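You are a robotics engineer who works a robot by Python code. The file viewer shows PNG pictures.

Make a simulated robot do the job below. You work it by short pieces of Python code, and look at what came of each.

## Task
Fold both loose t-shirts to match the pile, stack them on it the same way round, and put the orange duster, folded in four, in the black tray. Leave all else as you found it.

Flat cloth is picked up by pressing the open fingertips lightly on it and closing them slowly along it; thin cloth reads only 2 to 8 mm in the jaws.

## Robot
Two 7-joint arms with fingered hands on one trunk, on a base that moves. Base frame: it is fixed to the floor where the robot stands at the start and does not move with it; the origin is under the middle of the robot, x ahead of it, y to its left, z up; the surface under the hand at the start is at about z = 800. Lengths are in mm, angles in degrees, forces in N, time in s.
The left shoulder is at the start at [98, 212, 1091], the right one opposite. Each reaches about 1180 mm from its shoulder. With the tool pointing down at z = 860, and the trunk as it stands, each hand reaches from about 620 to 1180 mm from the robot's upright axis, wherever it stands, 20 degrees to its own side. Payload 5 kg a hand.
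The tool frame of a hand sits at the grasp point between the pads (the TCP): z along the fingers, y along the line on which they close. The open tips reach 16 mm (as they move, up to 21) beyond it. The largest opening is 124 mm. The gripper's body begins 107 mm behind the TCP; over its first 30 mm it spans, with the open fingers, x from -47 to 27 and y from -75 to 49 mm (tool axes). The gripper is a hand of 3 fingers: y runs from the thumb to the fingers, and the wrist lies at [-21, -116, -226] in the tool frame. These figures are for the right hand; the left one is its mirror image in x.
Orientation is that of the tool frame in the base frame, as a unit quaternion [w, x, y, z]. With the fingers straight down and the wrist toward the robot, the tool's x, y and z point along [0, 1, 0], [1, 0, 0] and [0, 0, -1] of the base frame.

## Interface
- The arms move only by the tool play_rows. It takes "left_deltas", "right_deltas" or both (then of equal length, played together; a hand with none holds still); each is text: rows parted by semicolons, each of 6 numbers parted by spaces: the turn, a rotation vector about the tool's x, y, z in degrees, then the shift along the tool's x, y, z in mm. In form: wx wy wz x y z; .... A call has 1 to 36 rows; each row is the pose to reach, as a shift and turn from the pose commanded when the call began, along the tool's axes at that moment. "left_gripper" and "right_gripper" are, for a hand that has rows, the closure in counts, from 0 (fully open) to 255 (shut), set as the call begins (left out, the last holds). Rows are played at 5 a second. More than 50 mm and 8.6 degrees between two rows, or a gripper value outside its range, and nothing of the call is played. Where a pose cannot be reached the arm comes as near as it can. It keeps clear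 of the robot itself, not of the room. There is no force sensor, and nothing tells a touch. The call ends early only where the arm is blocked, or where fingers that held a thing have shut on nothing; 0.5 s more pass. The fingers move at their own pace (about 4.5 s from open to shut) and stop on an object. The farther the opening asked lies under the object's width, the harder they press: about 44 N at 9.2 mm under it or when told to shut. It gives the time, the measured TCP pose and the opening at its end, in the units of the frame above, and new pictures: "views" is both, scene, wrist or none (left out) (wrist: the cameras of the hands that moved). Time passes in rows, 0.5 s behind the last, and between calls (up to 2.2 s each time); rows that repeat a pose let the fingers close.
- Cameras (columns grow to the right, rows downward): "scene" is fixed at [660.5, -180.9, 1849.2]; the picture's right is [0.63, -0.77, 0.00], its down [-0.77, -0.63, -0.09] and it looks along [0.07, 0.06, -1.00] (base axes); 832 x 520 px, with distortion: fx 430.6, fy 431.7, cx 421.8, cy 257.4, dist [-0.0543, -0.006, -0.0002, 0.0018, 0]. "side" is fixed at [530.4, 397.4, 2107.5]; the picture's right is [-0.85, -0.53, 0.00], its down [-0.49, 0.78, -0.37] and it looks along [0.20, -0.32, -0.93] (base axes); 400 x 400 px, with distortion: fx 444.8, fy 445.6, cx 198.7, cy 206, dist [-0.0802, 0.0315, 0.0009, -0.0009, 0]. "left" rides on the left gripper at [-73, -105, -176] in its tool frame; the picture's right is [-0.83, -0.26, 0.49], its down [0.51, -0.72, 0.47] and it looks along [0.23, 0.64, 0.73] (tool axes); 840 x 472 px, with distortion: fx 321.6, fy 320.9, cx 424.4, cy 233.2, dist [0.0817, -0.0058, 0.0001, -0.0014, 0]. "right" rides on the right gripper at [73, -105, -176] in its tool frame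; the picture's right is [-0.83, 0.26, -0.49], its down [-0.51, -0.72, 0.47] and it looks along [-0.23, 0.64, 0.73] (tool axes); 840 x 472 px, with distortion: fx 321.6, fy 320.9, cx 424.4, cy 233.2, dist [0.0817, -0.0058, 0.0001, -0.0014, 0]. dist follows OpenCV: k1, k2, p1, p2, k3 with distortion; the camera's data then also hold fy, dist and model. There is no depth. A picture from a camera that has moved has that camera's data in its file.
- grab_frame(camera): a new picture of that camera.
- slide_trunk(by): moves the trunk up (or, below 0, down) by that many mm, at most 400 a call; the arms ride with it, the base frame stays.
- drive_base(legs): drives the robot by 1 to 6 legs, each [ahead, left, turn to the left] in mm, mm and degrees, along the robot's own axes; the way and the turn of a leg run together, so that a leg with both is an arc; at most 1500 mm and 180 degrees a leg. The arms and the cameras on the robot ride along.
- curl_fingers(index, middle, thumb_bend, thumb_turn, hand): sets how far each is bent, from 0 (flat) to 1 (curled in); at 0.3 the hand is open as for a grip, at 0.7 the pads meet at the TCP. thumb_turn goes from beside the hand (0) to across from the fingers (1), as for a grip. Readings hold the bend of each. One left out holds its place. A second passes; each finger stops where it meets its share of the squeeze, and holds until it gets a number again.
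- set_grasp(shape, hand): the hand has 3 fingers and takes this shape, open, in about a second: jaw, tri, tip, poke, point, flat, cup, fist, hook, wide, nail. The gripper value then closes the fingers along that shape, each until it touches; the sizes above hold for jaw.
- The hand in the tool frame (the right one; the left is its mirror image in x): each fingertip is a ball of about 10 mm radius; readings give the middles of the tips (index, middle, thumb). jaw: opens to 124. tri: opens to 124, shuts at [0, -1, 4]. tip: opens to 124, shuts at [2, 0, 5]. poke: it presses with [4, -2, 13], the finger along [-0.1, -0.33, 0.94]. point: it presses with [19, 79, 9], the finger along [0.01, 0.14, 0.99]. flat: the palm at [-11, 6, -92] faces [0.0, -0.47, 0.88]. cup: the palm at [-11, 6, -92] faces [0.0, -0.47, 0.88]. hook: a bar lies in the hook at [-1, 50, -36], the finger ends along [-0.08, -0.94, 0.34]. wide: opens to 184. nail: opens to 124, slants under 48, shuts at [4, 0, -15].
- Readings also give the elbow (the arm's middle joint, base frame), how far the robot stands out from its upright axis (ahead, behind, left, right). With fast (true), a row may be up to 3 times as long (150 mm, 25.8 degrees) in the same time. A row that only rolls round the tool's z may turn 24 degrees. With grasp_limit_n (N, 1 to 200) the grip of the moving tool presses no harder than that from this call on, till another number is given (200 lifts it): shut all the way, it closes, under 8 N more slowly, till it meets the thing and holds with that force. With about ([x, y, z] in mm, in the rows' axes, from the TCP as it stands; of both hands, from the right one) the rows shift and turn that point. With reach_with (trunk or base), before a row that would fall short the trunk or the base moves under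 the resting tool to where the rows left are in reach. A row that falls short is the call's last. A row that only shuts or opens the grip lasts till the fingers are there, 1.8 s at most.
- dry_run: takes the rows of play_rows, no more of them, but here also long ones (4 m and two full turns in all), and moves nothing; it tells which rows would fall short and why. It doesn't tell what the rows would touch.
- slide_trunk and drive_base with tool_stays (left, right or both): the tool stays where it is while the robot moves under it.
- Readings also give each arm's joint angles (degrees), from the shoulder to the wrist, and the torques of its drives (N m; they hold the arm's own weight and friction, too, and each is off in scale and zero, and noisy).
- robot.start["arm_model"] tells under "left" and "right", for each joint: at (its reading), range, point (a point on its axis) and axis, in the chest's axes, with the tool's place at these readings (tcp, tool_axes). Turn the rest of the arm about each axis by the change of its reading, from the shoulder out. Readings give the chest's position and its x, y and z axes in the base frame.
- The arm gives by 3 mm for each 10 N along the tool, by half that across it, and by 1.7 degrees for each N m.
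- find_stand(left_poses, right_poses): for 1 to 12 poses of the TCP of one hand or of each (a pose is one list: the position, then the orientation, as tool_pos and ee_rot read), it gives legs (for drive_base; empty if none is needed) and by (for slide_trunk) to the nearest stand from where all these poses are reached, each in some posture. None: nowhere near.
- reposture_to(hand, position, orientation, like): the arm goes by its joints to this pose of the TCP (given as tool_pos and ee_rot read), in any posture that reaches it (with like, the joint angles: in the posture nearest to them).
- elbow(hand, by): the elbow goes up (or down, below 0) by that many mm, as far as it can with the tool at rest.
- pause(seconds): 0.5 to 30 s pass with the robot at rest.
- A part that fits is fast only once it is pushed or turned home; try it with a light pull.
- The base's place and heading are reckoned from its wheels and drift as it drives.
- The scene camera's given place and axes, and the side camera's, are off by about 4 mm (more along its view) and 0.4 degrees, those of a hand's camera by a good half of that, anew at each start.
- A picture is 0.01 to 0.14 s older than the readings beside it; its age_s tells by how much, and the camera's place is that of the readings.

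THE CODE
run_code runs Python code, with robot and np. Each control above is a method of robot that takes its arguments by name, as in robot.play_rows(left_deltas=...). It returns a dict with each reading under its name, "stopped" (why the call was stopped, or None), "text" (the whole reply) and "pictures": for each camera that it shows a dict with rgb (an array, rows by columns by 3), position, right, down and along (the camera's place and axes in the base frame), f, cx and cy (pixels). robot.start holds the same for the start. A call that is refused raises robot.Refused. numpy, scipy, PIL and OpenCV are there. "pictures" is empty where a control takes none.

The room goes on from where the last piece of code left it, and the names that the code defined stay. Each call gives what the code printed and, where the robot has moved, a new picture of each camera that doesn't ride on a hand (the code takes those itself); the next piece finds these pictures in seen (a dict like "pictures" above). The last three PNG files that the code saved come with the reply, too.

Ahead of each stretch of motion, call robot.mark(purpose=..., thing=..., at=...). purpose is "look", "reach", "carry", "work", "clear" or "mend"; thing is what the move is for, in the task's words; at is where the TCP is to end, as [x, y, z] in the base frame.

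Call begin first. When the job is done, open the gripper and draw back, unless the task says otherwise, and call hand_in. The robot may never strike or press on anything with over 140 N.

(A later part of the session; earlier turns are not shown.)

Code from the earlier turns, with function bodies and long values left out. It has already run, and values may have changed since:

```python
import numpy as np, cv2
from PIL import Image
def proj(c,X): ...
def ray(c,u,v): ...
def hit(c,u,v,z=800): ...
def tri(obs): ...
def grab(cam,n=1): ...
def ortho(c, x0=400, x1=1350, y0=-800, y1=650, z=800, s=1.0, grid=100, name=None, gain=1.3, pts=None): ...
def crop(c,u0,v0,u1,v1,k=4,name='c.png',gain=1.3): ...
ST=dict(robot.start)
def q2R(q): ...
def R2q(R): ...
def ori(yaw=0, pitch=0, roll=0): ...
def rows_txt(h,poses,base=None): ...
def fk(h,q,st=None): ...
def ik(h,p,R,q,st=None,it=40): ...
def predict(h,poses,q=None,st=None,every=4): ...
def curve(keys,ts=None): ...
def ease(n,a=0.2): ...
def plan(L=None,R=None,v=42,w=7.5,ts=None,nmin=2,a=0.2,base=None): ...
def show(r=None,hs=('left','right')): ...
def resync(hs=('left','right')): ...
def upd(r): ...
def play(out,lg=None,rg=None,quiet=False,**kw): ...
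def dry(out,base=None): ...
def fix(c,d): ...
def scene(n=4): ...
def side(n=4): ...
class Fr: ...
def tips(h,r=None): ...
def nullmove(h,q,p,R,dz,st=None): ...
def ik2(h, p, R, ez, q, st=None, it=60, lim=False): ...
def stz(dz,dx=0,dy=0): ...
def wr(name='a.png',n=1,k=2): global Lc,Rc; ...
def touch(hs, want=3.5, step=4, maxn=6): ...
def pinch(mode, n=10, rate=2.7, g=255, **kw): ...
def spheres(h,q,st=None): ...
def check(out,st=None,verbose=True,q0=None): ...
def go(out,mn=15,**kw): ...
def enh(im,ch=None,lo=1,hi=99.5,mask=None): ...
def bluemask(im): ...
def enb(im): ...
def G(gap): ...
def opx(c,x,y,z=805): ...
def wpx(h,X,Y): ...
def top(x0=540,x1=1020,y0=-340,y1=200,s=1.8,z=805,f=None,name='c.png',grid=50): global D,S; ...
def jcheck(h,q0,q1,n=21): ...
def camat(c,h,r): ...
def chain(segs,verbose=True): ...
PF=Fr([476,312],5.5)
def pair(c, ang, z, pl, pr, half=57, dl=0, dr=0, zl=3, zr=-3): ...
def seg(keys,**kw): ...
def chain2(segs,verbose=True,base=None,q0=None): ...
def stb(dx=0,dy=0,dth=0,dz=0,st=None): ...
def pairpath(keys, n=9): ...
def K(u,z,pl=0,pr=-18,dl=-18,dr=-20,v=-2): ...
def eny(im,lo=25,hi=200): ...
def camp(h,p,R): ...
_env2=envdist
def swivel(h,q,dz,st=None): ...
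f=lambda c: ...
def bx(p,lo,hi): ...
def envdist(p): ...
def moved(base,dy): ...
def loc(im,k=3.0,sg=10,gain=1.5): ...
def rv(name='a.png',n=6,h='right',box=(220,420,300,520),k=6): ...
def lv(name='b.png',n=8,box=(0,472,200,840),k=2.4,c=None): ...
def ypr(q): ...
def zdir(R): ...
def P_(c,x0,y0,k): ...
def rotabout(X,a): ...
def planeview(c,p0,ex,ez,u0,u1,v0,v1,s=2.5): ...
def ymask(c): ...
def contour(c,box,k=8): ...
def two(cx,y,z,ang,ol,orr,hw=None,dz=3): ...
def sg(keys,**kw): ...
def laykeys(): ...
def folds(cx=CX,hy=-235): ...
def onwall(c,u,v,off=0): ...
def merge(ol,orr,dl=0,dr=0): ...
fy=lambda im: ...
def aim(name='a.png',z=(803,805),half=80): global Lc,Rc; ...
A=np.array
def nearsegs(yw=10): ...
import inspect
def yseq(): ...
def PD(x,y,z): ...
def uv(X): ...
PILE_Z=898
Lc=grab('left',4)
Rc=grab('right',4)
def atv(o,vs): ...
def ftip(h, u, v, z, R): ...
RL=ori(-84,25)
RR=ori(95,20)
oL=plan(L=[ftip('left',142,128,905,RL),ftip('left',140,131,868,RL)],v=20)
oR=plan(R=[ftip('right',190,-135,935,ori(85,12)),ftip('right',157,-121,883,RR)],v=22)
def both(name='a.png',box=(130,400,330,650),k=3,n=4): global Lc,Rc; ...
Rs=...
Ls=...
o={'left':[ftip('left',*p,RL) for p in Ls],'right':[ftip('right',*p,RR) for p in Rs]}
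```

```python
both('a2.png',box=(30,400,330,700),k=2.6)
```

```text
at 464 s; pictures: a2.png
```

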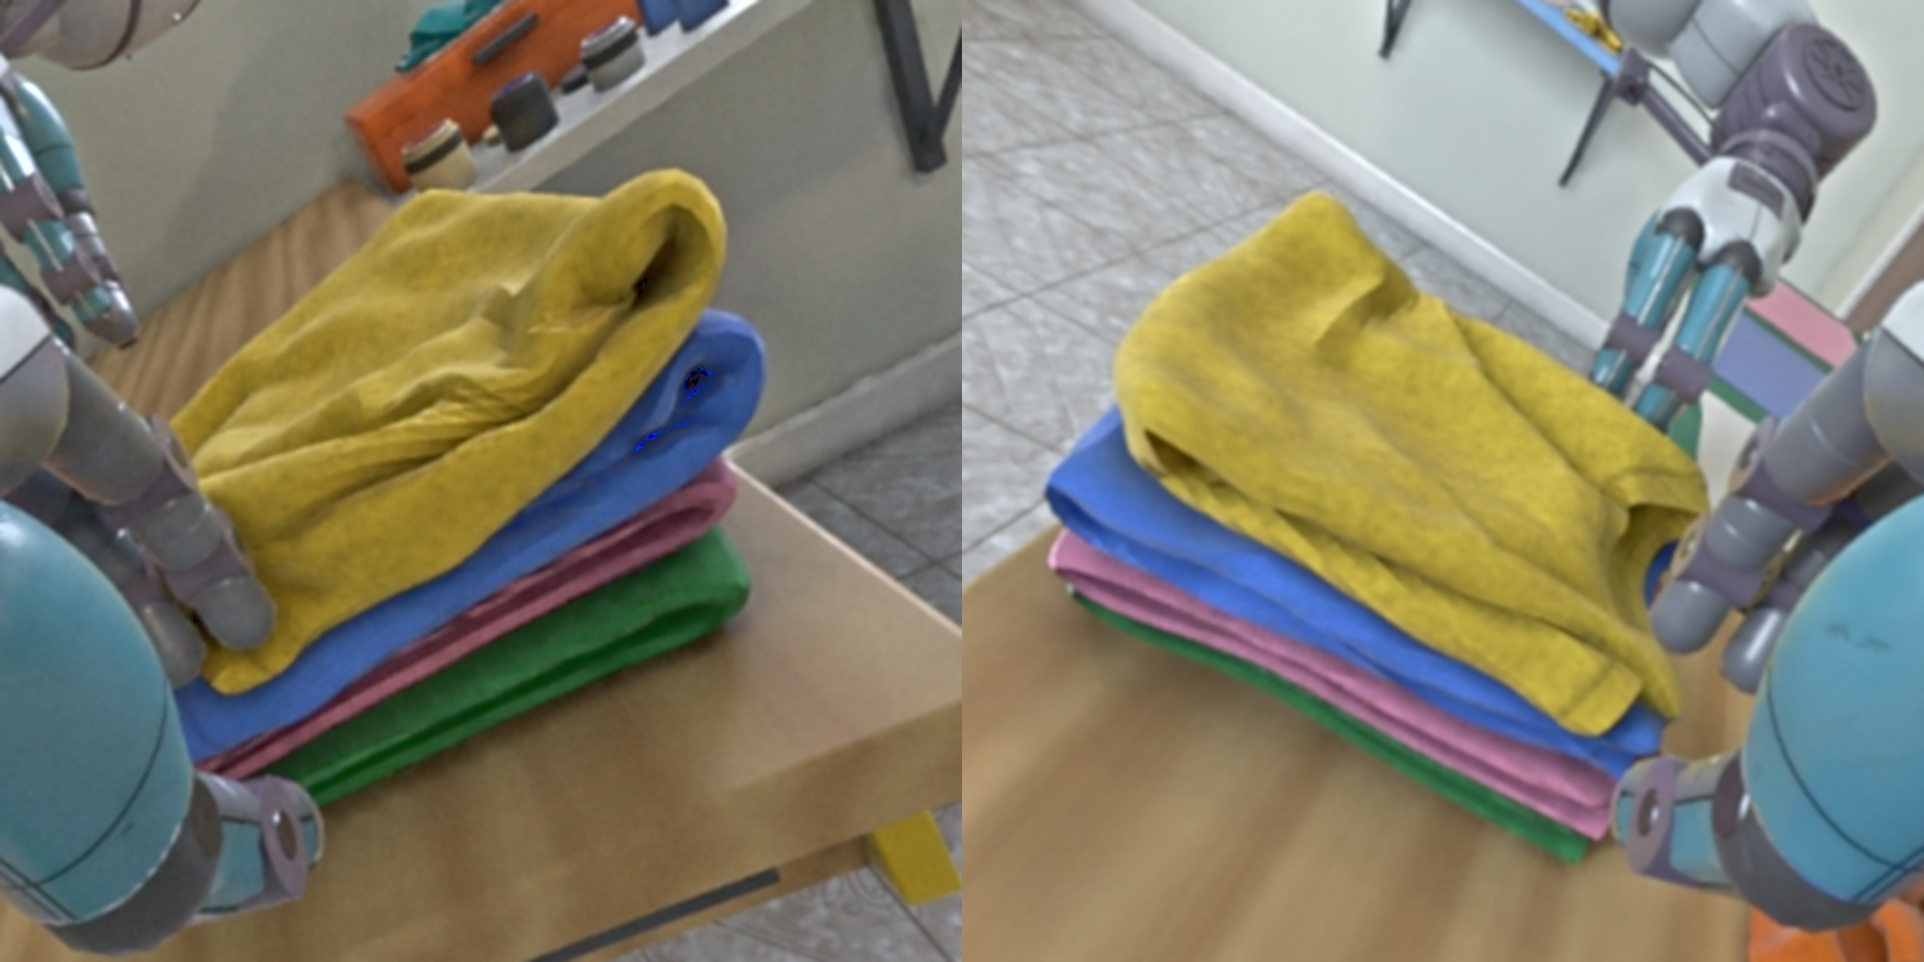

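```python
RR2=ori(95,-16)
o1=plan(R=[ftip('right',168,-65,932,ori(95,-2)),ftip('right',165,-28,908,RR2)],v=22)
Rs=[(165,-26,895),(165,-27,887),(165,-33,885),(165,-40,884),(165,-47,884),(164,-54,885),(164,-59,891),(165,-63,903),(168,-68,918),(172,-72,930)]
o={'right':o1['right']+[ftip('right',*p,RR2) for p in Rs]}
go(o)
both('a3.png',box=(30,400,330,700),k=2.6)
top(420,760,130,520,s=2.4,name='t14.png',z=875)
```

```text
clear: [('right palm-pile', (67, 11)), ('Lpalm-Rpalm', (110, 8)), ('right jlim2', (133, 8)), ('right elbow-rrail', (148, 0)), ('right elbow-toolbox', (158, 0))]
  end right [117.  15. -96.  87.  99. -65. -26.] elb [ 502. -216. 1236.]
t 468.3 rows 17
right pos [652.5 235.7 941.5] err [0.5 1.2 0.5] rerr [-0.2 -0.1  0. ] gap 29.7 elb [ 502. -216. 1236.]
   tips [[8.2, 24.0, 5.0], [-16.2, 24.4, 4.1], [-0.2, -26.0, 3.8]] z [930.2 931.  944.9] q [117.  15. -96.  87.  99. -65. -26.] tq [46.28, -2.05, 15.71, -3.07, 0.57, 0.33, 0.06]
at 469 s; pictures: scene, side, a3.png, t14.png
```

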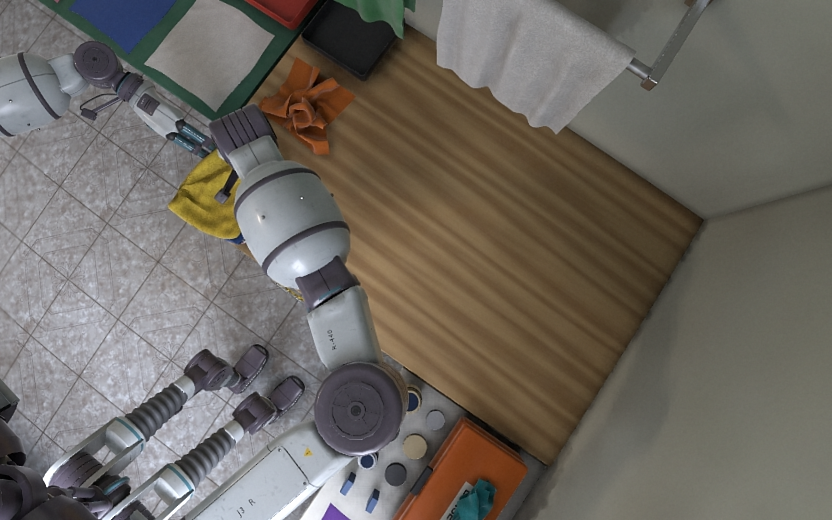

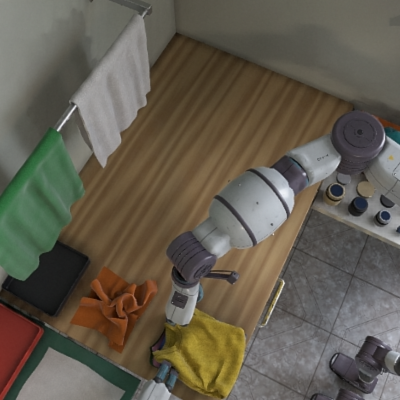

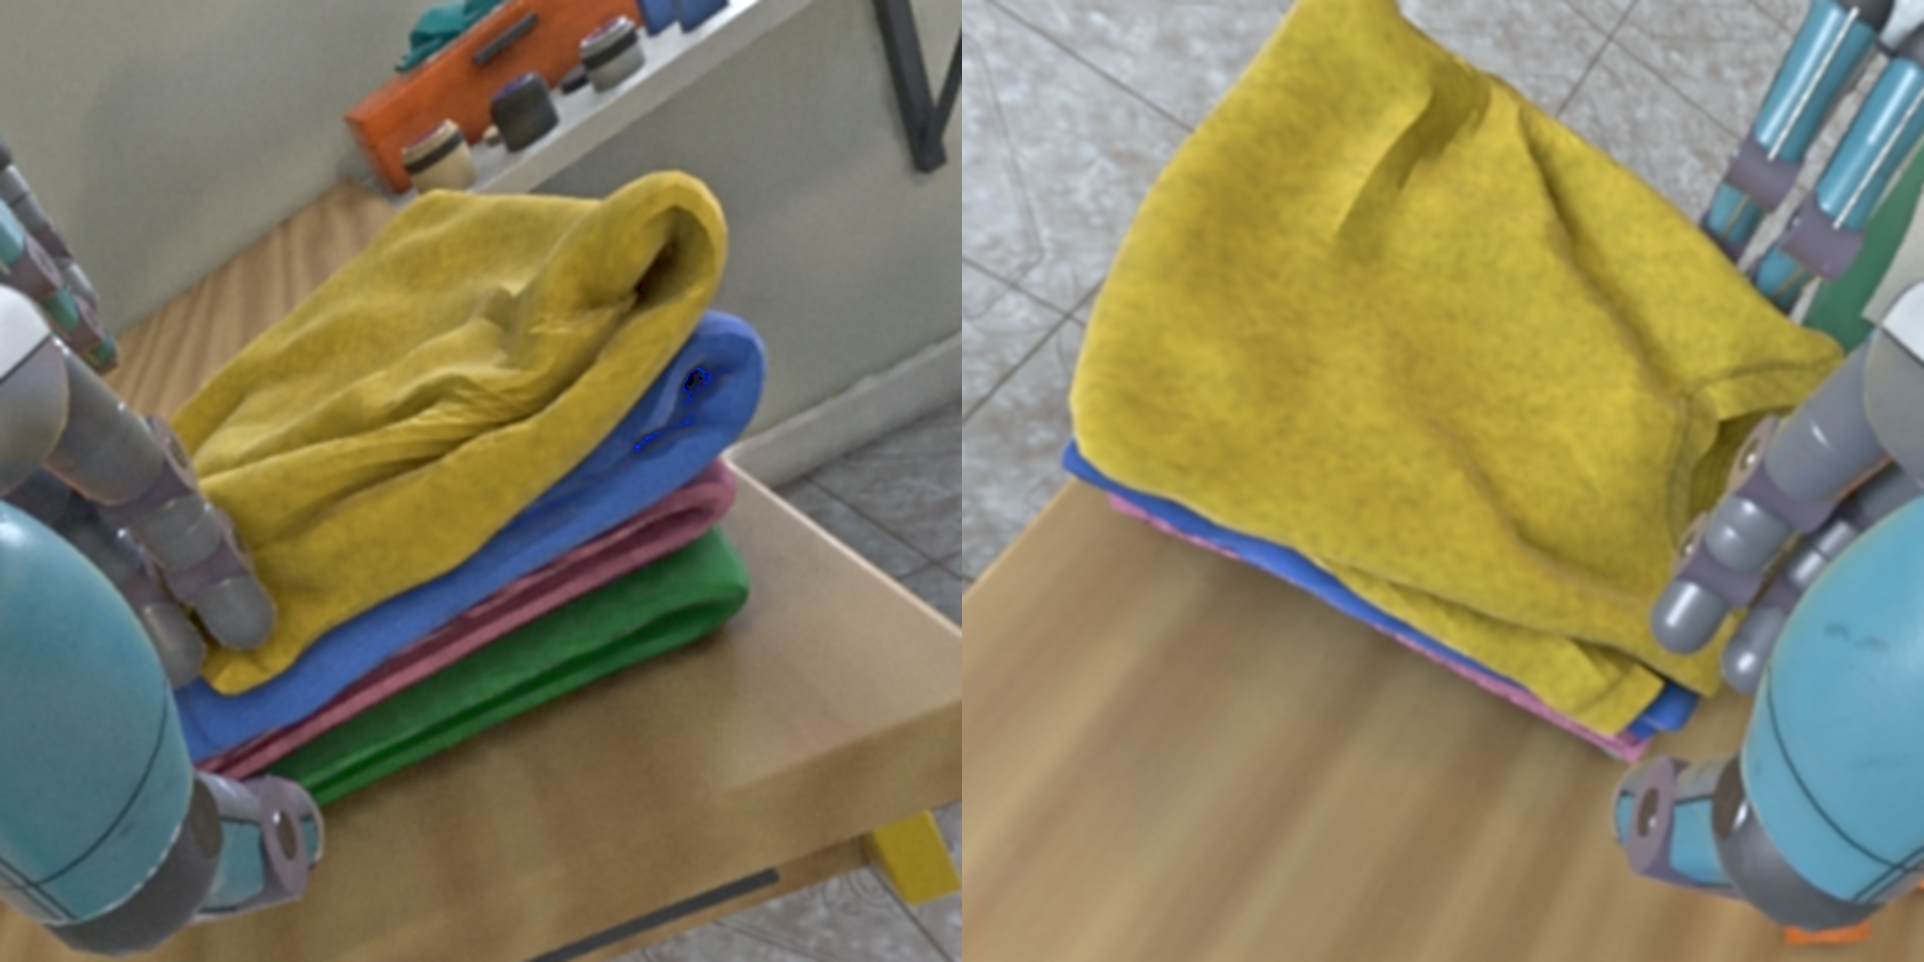

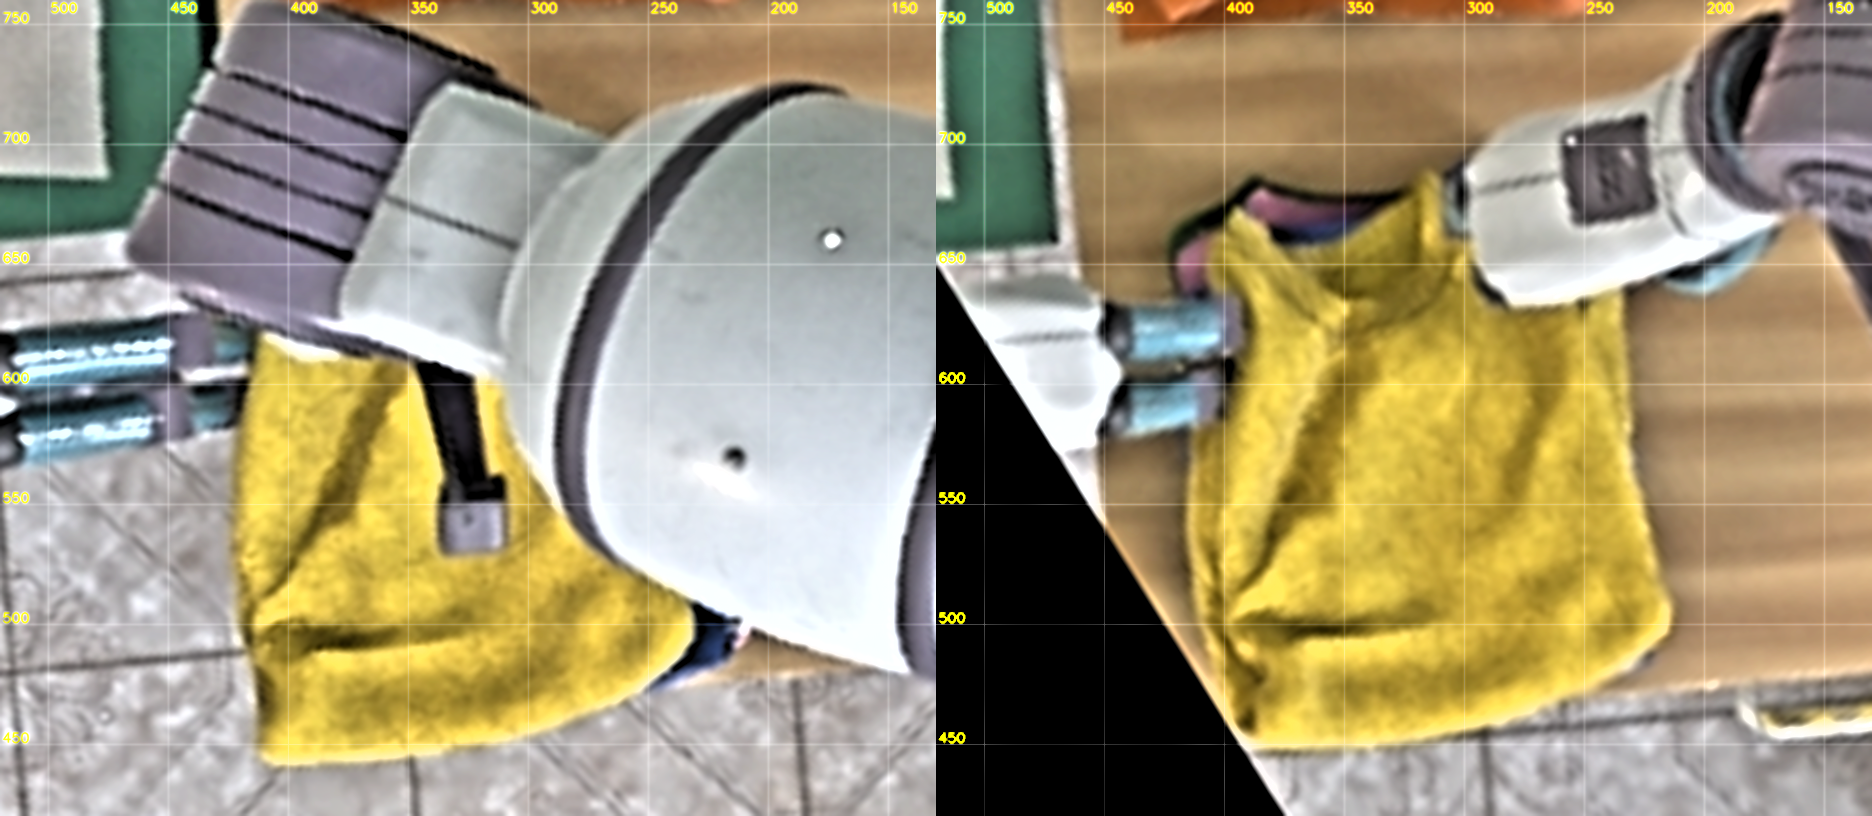

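```python
Rc=grab('right',8); D=side()
ims=[loc(ortho(Rc,570,700,220,380,z=z,s=3.8,grid=20,gain=1),1,15,1.3) for z in (865,880,895)]
ims2=[loc(ortho(D,570,700,220,380,z=z,s=3.8,grid=20,gain=1),1.5,15,1.3) for z in (865,880,895)]
Image.fromarray(np.vstack([np.hstack(ims),np.hstack(ims2)])).save('h.png')
```

```text
at 469 s; pictures: h.png
```

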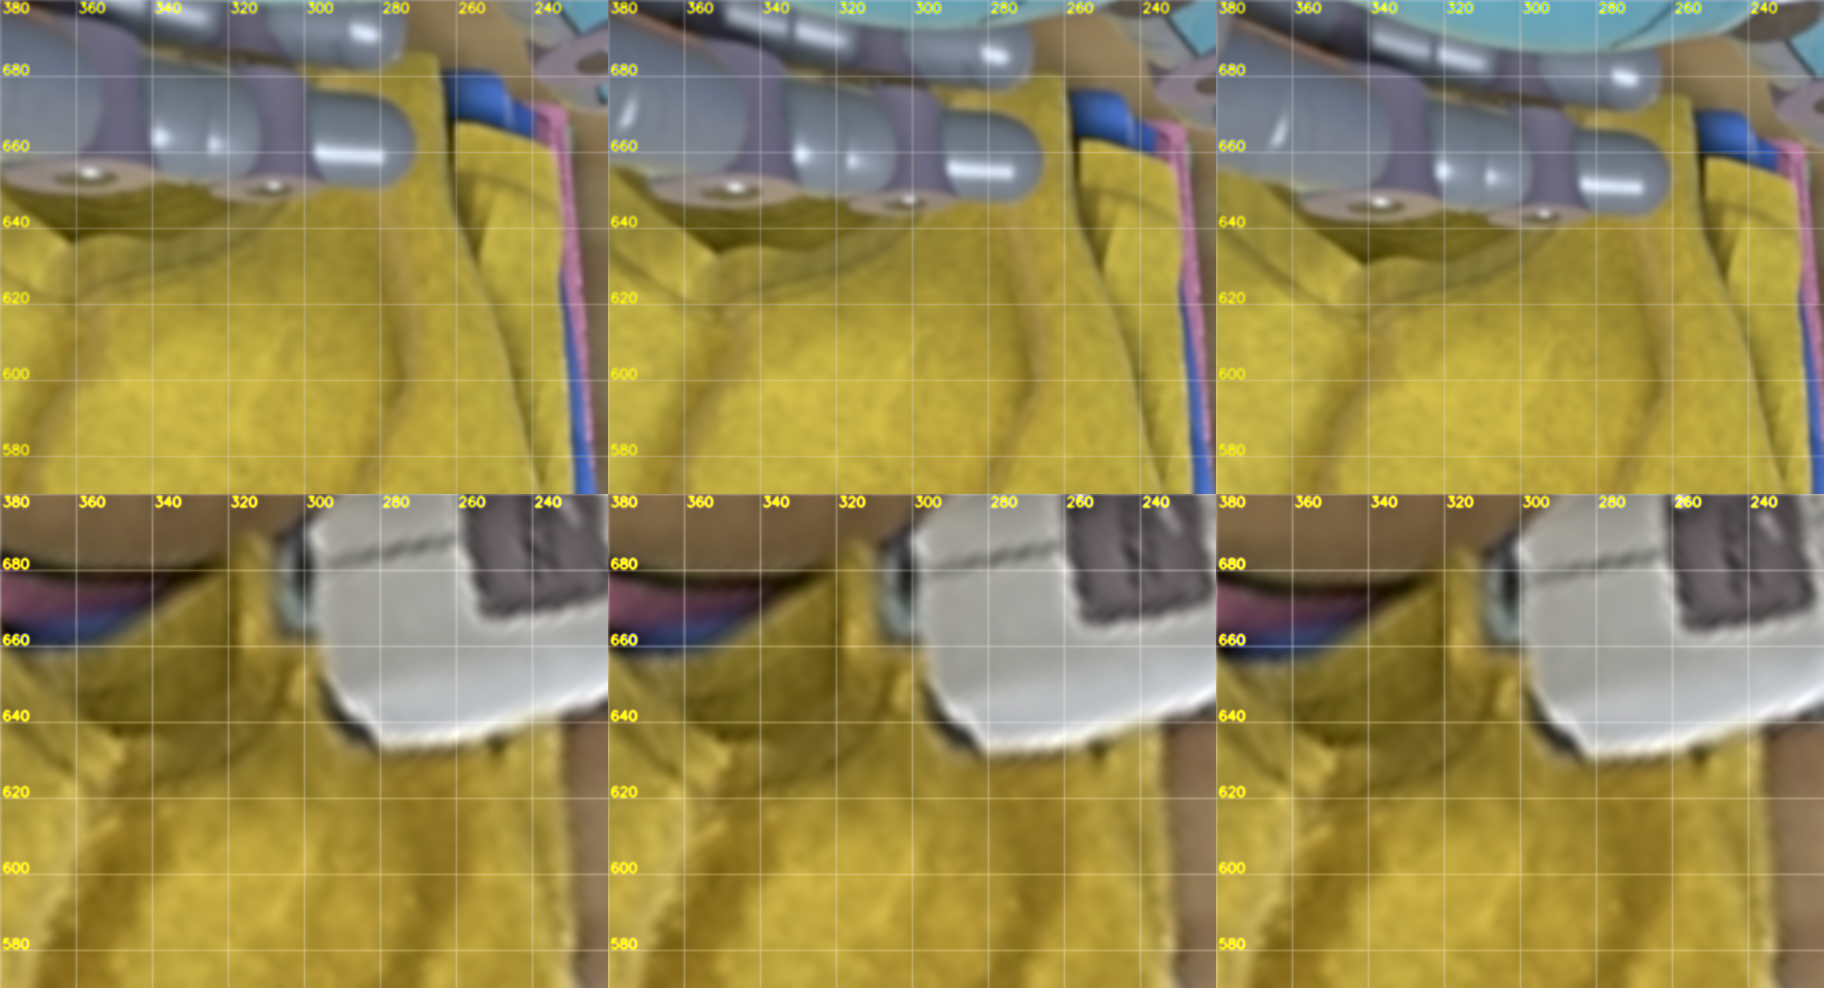

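```python
o1=plan(R=[ftip('right',166,-42,915,RR2),ftip('right',163,-24,892,RR2)],v=22)
Rs=[(163,-24,880),(163,-26,874),(163,-32,873),(163,-39,873),(162,-46,873),(162,-53,874),(162,-57,880),(163,-60,893),(166,-64,912),(172,-70,930)]
o={'right':o1['right']+[ftip('right',*p,RR2) for p in Rs]}
go(o)
both('a4.png',box=(30,400,330,700),k=2.6)
top(420,760,130,520,s=2.4,name='t15.png',z=875)
```

```text
clear: [('right palm-pile', (56, 8)), ('Lpalm-Rpalm', (105, 4)), ('right jlim2', (132, 4)), ('right palm-table', (152, 8)), ('right cam-pile', (160, 6))]
  end right [117.  15. -96.  86.  99. -65. -26.] elb [ 502. -214. 1237.]
t 472.7 rows 14
right pos [652.3 237.6 941.1] err [0.4 1.1 0.1] rerr [-0.2 -0.1  0. ] gap 29.7 elb [ 502. -214. 1237.]
   tips [[8.2, 24.0, 5.0], [-16.2, 24.4, 4.1], [-0.2, -26.0, 3.8]] z [929.8 930.6 944.5] q [117.  15. -96.  86. 100. -65. -27.] tq [46.64, -1.89, 15.2, -3.08, 0.58, 0.35, 0.13]
at 475 s; pictures: scene, side, a4.png, t15.png
```

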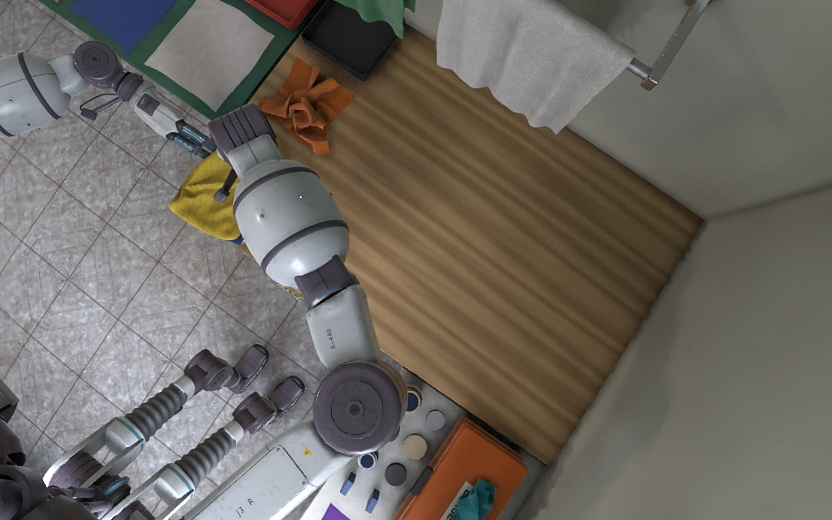

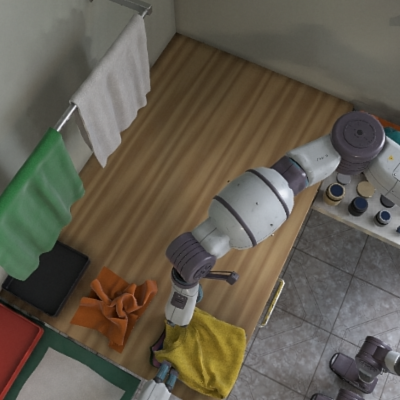

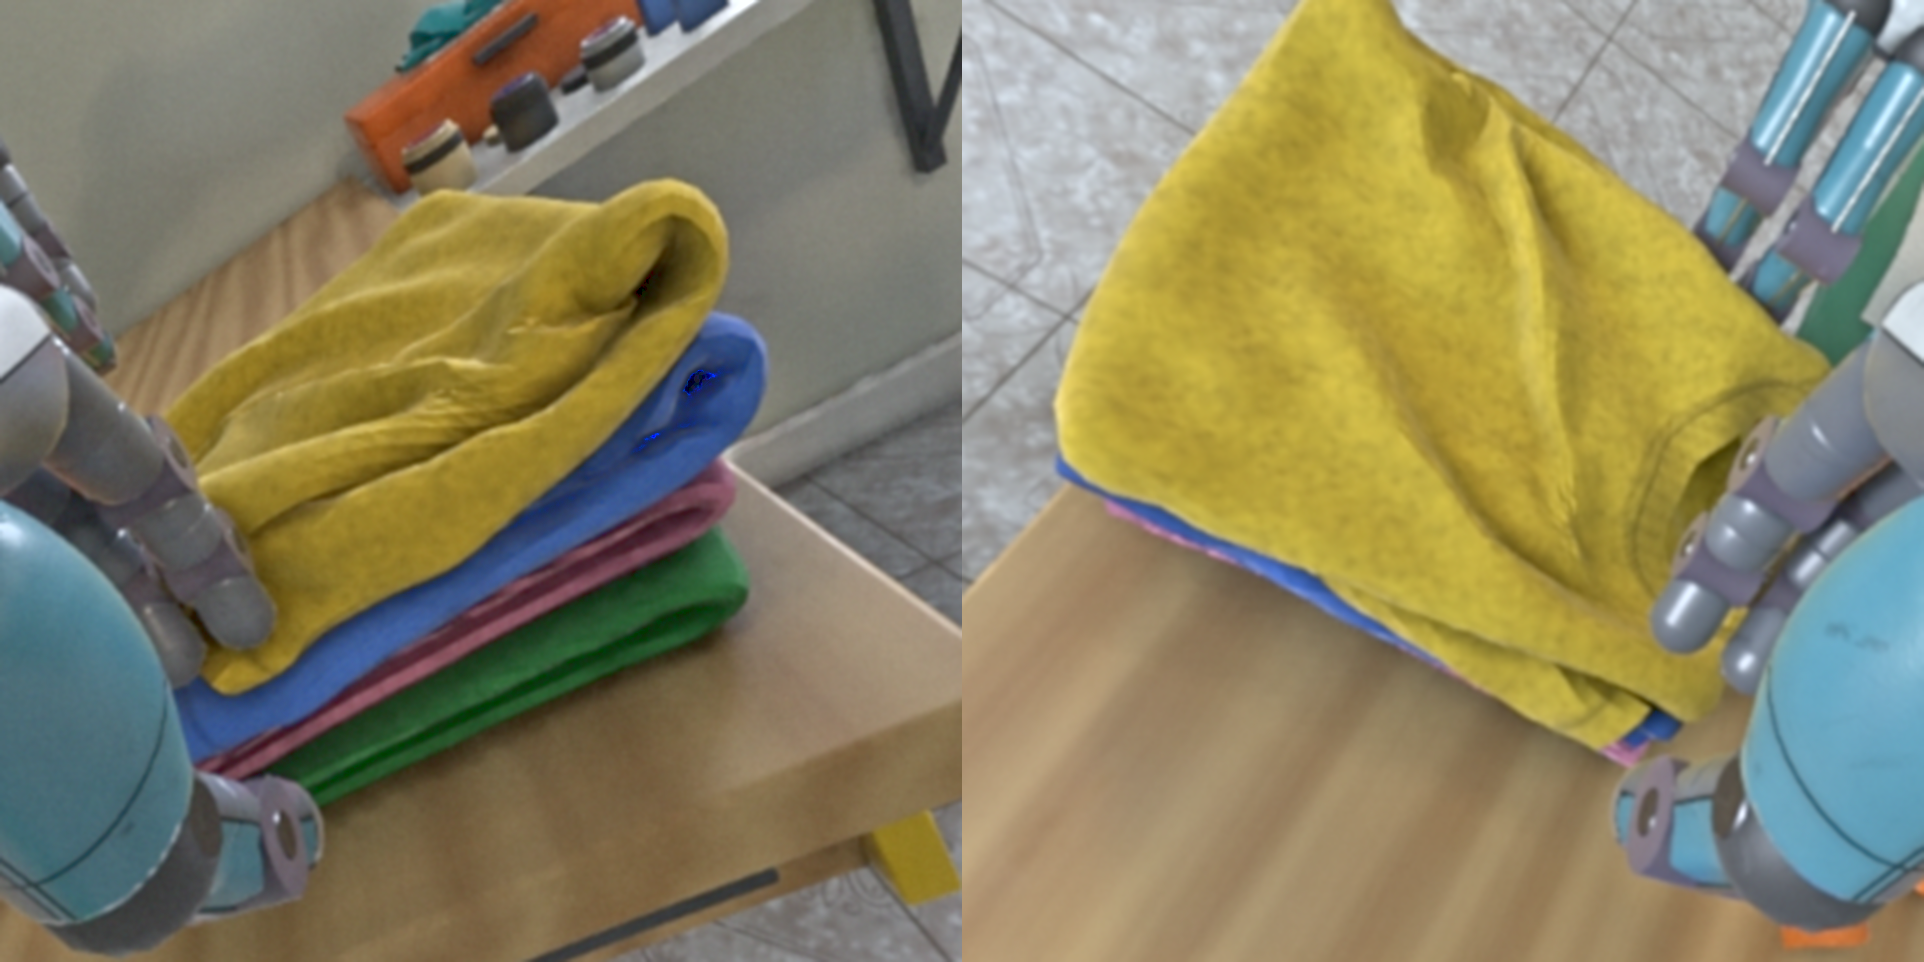

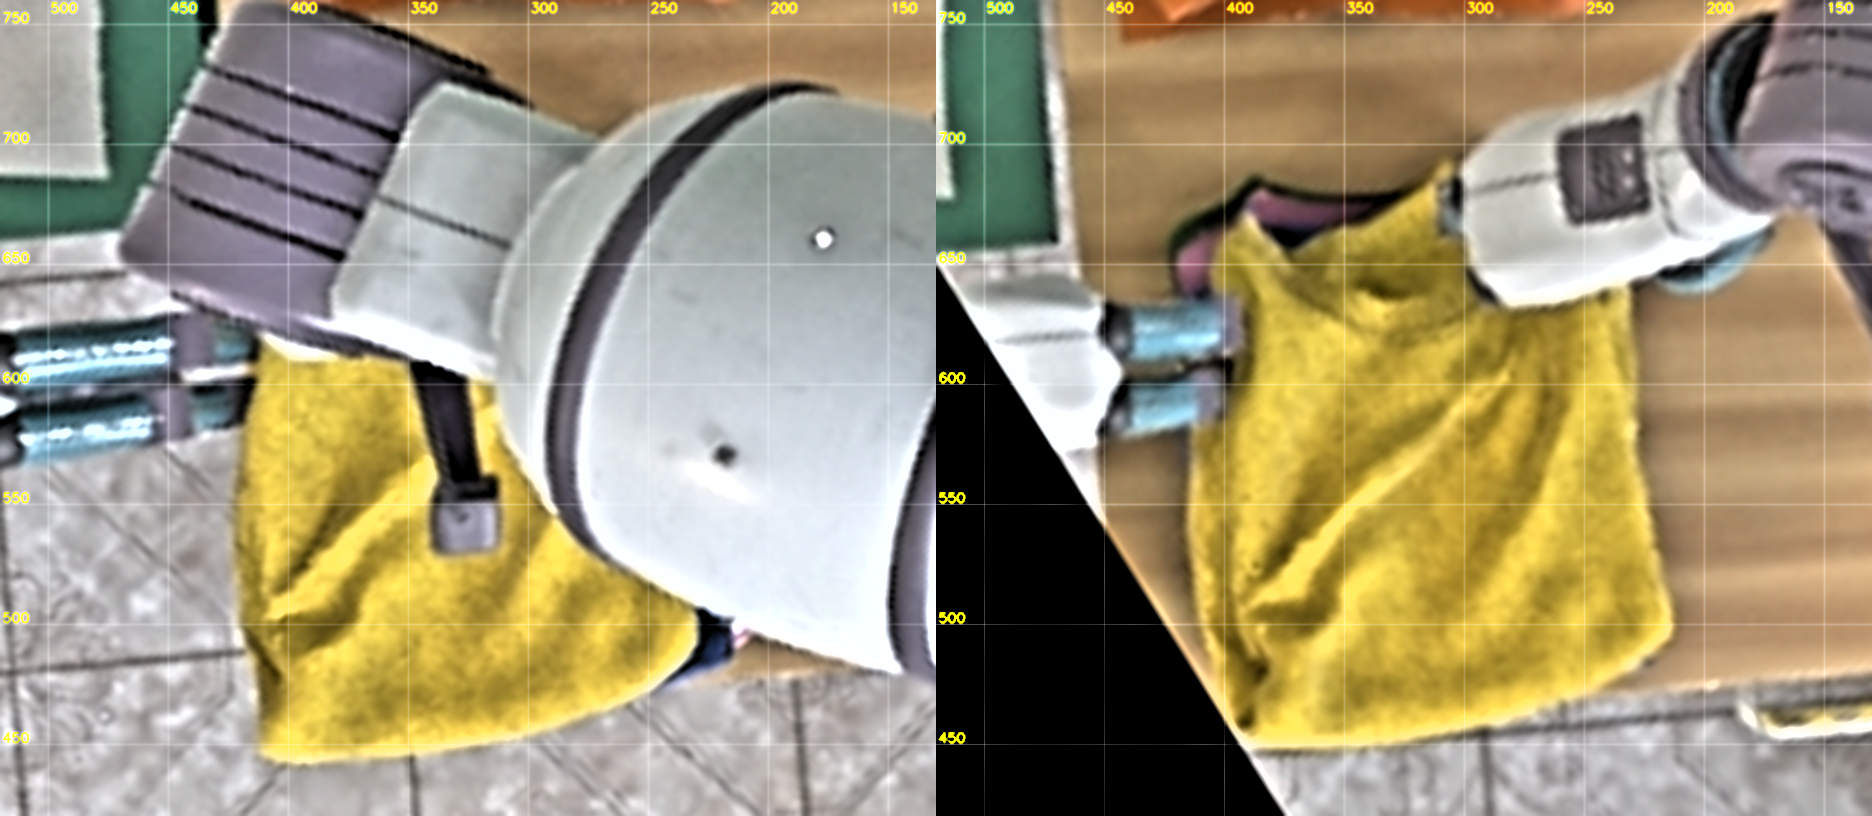

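```python
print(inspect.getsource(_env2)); 
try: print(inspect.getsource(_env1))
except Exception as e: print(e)
print(ST['chest position'],ST['stands out'],[fk(h,np.array(ST[h+'_joint angles'],float),ST)[2][1].round() for h in ('left','right')])
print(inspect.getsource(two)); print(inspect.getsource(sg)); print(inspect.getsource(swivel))
```

```text
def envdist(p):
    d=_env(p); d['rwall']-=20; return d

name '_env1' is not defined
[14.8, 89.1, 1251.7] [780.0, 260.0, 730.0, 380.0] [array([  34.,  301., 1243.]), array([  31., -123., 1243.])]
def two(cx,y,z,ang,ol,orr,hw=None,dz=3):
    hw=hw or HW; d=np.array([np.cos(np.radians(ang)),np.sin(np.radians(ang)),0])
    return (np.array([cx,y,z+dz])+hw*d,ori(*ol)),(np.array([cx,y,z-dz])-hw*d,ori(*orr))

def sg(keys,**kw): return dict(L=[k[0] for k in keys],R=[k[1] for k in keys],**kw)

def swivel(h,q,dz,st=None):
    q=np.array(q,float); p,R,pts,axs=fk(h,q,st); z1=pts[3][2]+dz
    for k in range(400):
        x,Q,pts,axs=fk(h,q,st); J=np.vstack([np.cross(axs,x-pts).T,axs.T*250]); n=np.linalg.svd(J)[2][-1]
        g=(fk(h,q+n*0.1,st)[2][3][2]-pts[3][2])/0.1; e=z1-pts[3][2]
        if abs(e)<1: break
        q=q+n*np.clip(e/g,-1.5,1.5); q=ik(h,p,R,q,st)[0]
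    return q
at 475 s; pictures: none, as the robot has not moved
```

```python
oL0=plan(L=[ftip('left',143,87,889,RL),ftip('left',146,103,910,RL),(A([680,470,940.]),ori(-84,12)),(A([790,455,925.]),ori(-84,3))],v=30)
oR0=plan(R=[(A([720,245,945.]),ori(92,-10)),(A([800,262,925.]),ori(88,-3))],v=30)
o0=merge(oL0,oR0); print(check(o0)); q00=dict(check.q); b00={h:o0[h][-1] for h in o0}
def dseq(yl=-84,yr=88):
    S=[]
    S.append(dict(L=[(A([880,444,885.]),ori(yl,2)),(A([908,436,817.]),ori(yl,2))],R=[(A([890,278,880.]),ori(yr,2)),(A([922,283,811.]),ori(yr,2))]))
    S.append(dict(L=[(A([880,420,900.]),ori(yl,2)),(A([850,340,1050.]),ori(yl,2)),(A([860,165,1130.]),ori(yl,2))],R=[(A([885,230,894.]),ori(yr,2)),(A([855,100,1044.]),ori(yr,2)),(A([865,-105,1124.]),ori(yr,2))]))
    S.append(dict(L=[(A([700,160,930.]),ori(yl,2))],R=[(A([705,-110,924.]),ori(yr,2))]))
    S.append(dict(L=[(A([790,160,900.]),ori(yl,2)),(A([865,160,825.]),ori(yl,2))],R=[(A([795,-110,894.]),ori(yr,2)),(A([870,-110,819.]),ori(yr,2))]))
    S.append(dict(L=[(A([840,120,890.]),ori(yl,2)),(A([765,30,890.]),ori(yl,2)),(A([758,-115,817.]),ori(-88,0))],R=[(A([872,-130,860.]),ori(yr,2)),(A([872,-125,850.]),ori(92,2)),(A([872,-115,811.]),ori(92,2))]))
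    S.append(dict(L=[(A([758,20,900.]),ori(-88,10)),(A([758,150,830.]),ori(-88,25))],R=[(A([872,20,894.]),ori(92,-10)),(A([872,150,824.]),ori(92,-25))]))
    S.append(dict(L=[(A([790,150,890.]),ori(-88,10)),(A([815,30,820.]),ori(-88,-5))],R=[(A([850,-40,900.]),ori(70,-10)),(A([760,-230,930.]),ori(20,0))]))
    S.append(dict(L=[(A([815,120,960.]),ori(-70,5)),(A([880,330,960.]),ori(-15,20)),(A([1020,378,920.]),ori(0,35)),(A([1130,385,835.]),ori(3,38))]))
    return S
for b in [(60,0,0,0),(75,30,0,0),(90,40,0,0),(100,60,-5,0),(75,30,0,-60),(60,60,0,0),(80,20,5,0)]:
    chain2([b]+dseq(),verbose=False,base=b00,q0=q00); print(b,chain2.ms)
```

```text
clear: [('left jlim5', (59, 1)), ('left palm-pile', (64, 0)), ('left palm-ltable', (90, 0)), ('right palm-pile', (115, 0)), ('right jlim2', (123, 6))]
  end left [108.  51. -87.  64. 126. -73. -79.] elb [ 362.  648. 1193.]
  end right [110.   8. -88.  58. 107. -61. -45.] elb [ 506. -156. 1184.]
59
(60, 0, 0, 0) [124, 9, 11, -21, -10, 21, 18, -73, 20]
(75, 30, 0, 0) [125, 9, 11, -12, -1, 21, 18, -56, 26]
(90, 40, 0, 0) [125, 9, 11, -13, -2, 21, 18, -53, 28]
(100, 60, -5, 0) [125, 9, 11, 4, 14, 21, 18, -38, 28]
(75, 30, 0, -60) [125, 9, 11, 9, 18, 21, 18, -43, 25]
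(60, 60, 0, 0) [125, 9, 11, 14, 25, 20, 18, -27, 28]
(80, 20, 5, 0) [125, 9, 11, -27, -17, 21, 18, -65, 21]
at 475 s; pictures: none, as the robot has not moved
```

```python
def dseq(yl=-84,yr=88,cy=80):
    S=[]; l=cy+135; r=cy-135
    S.append(dict(L=[(A([880,444,885.]),ori(yl,2)),(A([908,436,817.]),ori(yl,2))],R=[(A([890,278,880.]),ori(yr,2)),(A([922,283,811.]),ori(yr,2))]))
    S.append(dict(L=[(A([880,420,900.]),ori(yl,2)),(A([850,360,1050.]),ori(yl,2)),(A([880,l,1130.]),ori(yl,2))],R=[(A([885,230,894.]),ori(yr,2)),(A([855,120,1044.]),ori(yr,2)),(A([885,r,1124.]),ori(yr,2))]))
    S.append(dict(L=[(A([725,l,930.]),ori(yl,2))],R=[(A([730,r,924.]),ori(yr,2))]))
    S.append(dict(L=[(A([800,l,900.]),ori(yl,2)),(A([875,l,825.]),ori(yl,2))],R=[(A([805,r,894.]),ori(yr,2)),(A([880,r,819.]),ori(yr,2))]))
    S.append(dict(L=[(A([840,l-30,890.]),ori(yl,2)),(A([770,cy,890.]),ori(yl,2)),(A([765,r-5,817.]),ori(-88,0))],R=[(A([880,r-20,860.]),ori(yr,2)),(A([880,r-15,850.]),ori(92,2)),(A([880,r-5,811.]),ori(92,2))]))
    S.append(dict(L=[(A([765,cy,900.]),ori(-88,10)),(A([765,l-10,830.]),ori(-88,25))],R=[(A([880,cy,894.]),ori(92,-10)),(A([880,l-10,824.]),ori(92,-25))]))
    S.append(dict(L=[(A([790,l,890.]),ori(-88,10)),(A([822,cy+10,820.]),ori(-88,-5))],R=[(A([870,cy-60,900.]),ori(80,-5)),(A([840,-120,920.]),ori(50,10))]))
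    S.append(dict(L=[(A([822,cy+100,960.]),ori(-70,5)),(A([880,340,960.]),ori(-15,20)),(A([1020,378,920.]),ori(0,35)),(A([1130,385,835.]),ori(3,38))]))
    return S
for b,cy in [((70,100,0,0),80),((70,80,-4,0),80),((70,60,0,0),100),((80,130,0,0),100),((70,100,0,-50),80)]:
    chain2([b]+dseq(cy=cy),verbose=False,base=b00,q0=q00); print(b,cy,chain2.ms)
_=chain2([(70,100,0,0)]+dseq(),verbose=True,base=b00,q0=q00)
```

```text
(70, 100, 0, 0) 80 [125, 9, 11, 64, 60, 22, 19, 21, 28]
(70, 80, -4, 0) 80 [125, 9, 11, 58, 60, 22, 19, 21, 28]
(70, 60, 0, 0) 100 [125, 9, 12, 47, 58, 21, 19, 21, 27]
(80, 130, 0, 0) 100 [125, 9, 12, 65, 60, 22, 19, 21, 28]
(70, 100, 0, -50) 80 [125, 9, 11, 65, 60, 22, 19, 21, 28]
clear: [('right wrist-towelG', (125, 0)), ('Lpalm-Rpalm', (125, 0)), ('left palm-pile', (133, 0)), ('right palm-pile', (134, 0)), ('left palm-ltable', (144, 0))]
  end left [108.  56. -89.  86. 121. -62. -65.] elb [ 402.  775. 1198.]
  end right [110.  24. -90.  82. 104. -58. -38.] elb [ 547. -192. 1189.]
clear: [('right wrist-towelG', (9, 5)), ('left palm-ltable', (43, 5)), ('right wrist-towelW', (49, 5)), ('right palm-towelG', (49, 3)), ('left palm-towelG', (78, 3))]
  end left [102.  37. -88.  54. 124. -65. -80.] elb [ 496.  658. 1140.]
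  end right [101.   8. -84.  43. 112. -60. -66.] elb [ 561.  -58. 1113.]
clear: [('right wrist-towelG', (11, 0)), ('right wrist-towelW', (47, 0)), ('left palm-ltable', (53, 0)), ('right palm-towelG', (54, 1)), ('left wrist-towelG', (55, 14))]
  end left [124.  30. -88.  70. 121. -68. -46.] elb [ 536.  603. 1296.]
  end right [118.  40. -78.  63. 121. -85. -64.] elb [ 487. -308. 1259.]
clear: [('right elbow-rrail', (64, 7)), ('left wrist-towelG', (65, 0)), ('right wrist-rail', (66, 0)), ('right wrist-towelW', (68, 0)), ('left palm-towelG', (77, 0))]
  end left [114.  43. -97. 101. 107. -47. -34.] elb [ 481.  698. 1220.]
  end right [103.  58. -82.  96. 115. -64. -60.] elb [ 372. -413. 1178.]
clear: [('left wrist-towelG', (60, 5)), ('right wrist-towelW', (64, 5)), ('right elbow-rrail', (75, 0)), ('right palm-table', (86, 5)), ('left palm-table', (92, 5))]
  end left [104.  28. -93.  67. 116. -52. -58.] elb [ 533.  593. 1145.]
  end right [ 99.  38. -82.  59. 118. -68. -79.] elb [ 478. -295. 1124.]
clear: [('Lpalm-Rpalm', (22, 11)), ('right wrist-towelW', (54, 7)), ('left wrist-towelG', (65, 0)), ('Lpalm-Rcam', (67, 11)), ('right palm-table', (78, 11))]
  end left [ 107.    8. -101.   72.  104.  -42.  -33.] elb [ 575.  431. 1157.]
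  end right [ 98.  37. -82.  56. 119. -72. -84.] elb [ 484. -285. 1120.]
clear: [('Lpalm-Rpalm', (19, 5)), ('left cam-pile', (22, 8)), ('left palm-pile', (30, 8)), ('right wrist-towelG', (41, 7)), ('left fore-pile', (49, 8))]
  end left [ 89.  41. -79.  86. 129. -45. -74.] elb [ 447.  687. 1068.]
  end right [109.  11. -98.  56.  98. -70. -50.] elb [ 572.  -84. 1172.]
clear: [('Lpalm-Rpalm', (21, 0)), ('left cam-pile', (35, 0)), ('left palm-pile', (38, 0)), ('right wrist-towelG', (41, 0)), ('right elbow-rrail', (53, 12))]
  end left [107.  19. -98.  72. 107. -51. -43.] elb [ 563.  516. 1160.]
  end right [103.  61. -84.  89. 108. -41. -35.] elb [ 355. -425. 1180.]
clear: [('left palm-towelG', (28, 21)), ('left fore-pile', (34, 26)), ('left fore-ltable', (63, 26)), ('left palm-table', (68, 26)), ('left wrist-ltable', (70, 26))]
  end left [ 94.  26. -84.  55. -11. -32.  96.] elb [ 516.  576. 1070.]
at 475 s; pictures: none, as the robot has not moved
```

```python
robot.mark(purpose='clear',thing='yellow t-shirt',at=[720,440,945])
oL0=plan(L=[ftip('left',143,87,889,RL),ftip('left',146,103,912,RL),(A([660,462,945.]),ori(-78,12)),(A([735,440,950.]),ori(-68,3))],v=26)
oR0=plan(R=[(A([700,230,955.]),ori(85,-8)),(A([760,235,950.]),ori(74,0))],v=20)
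go(merge(oL0,oR0),lg=G(26),rg=G(26))
robot.mark(purpose='reach',thing='orange duster',at=[908,436,817])
r=robot.drive_base(legs=[[68,82,-3.5]]); upd(r); resync(['left','right']); print(r['stopped'],r['robot x, y, heading']); show()
top(420,1020,130,560,s=1.9,name='t16.png',z=875)
```

```text
clear: [('left jlim5', (59, 1)), ('left palm-pile', (64, 0)), ('left palm-ltable', (91, 0)), ('right palm-pile', (116, 0)), ('left wrist-ltable', (130, 0))]
  end left [110.  62. -88.  85. 119. -58. -56.] elb [ 289.  706. 1211.]
  end right [113.  18. -92.  78.  98. -51. -19.] elb [ 494. -243. 1207.]
t 477.1 rows 10
left pos [735.5 440.5 950.5] err [0.5 0.5 0.5] rerr [ 0.  -0.2  0.1] gap 25.2 elb [ 289.  706. 1208.]
   tips [[-7.6, 23.1, 4.5], [15.9, 22.7, 5.7], [0.1, -24.0, 2.9]] z [947.2 945.9 946.4] q [109.  62. -87.  85. 119. -59. -55.] tq [34.28, 7.71, 18.92, 3.79, 0.96, 0.49, 0.09]
right pos [761.1 235.7 950. ] err [1.1 0.7 0. ] rerr [ 0.  -0.  -0.3] gap 26.9 elb [ 494. -242. 1203.]
   tips [[8.6, 23.1, 5.5], [-15.0, 23.1, 4.9], [-0.1, -24.2, 3.4]] z [944.5 945.1 946.6] q [112.  18. -91.  78.  98. -51. -19.] tq [49.59, -1.75, 15.24, -1.45, 0.64, 1.11, 0.12]
None [30.4, 169.6, -4.1]
left pos [825.9 472.2 950.9] err [0. 0. 0.] rerr [0. 0. 0.] gap 25.2 elb [ 397.  765. 1208.]
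   tips [[-7.6, 23.1, 4.5], [15.9, 22.7, 5.7], [0.1, -24.0, 2.9]] z [947.7 946.4 946.7] q [109.  62. -87.  85. 119. -59. -56.] tq [34.36, 7.56, 19.11, 4.01, 0.85, 0.49, 0.2]
right pos [839.2 266.8 950.3] err [0. 0. 0.] rerr [0. 0. 0.] gap 26.9 elb [ 544. -194. 1203.]
   tips [[8.6, 23.1, 5.5], [-15.0, 23.1, 4.9], [-0.1, -24.2, 3.4]] z [944.8 945.4 946.9] q [112.  18. -91.  78.  98. -51. -19.] tq [50.06, -2.23, 15.25, -1.72, 0.66, 0.9, 0.07]
at 479 s; pictures: scene, side, t16.png
```

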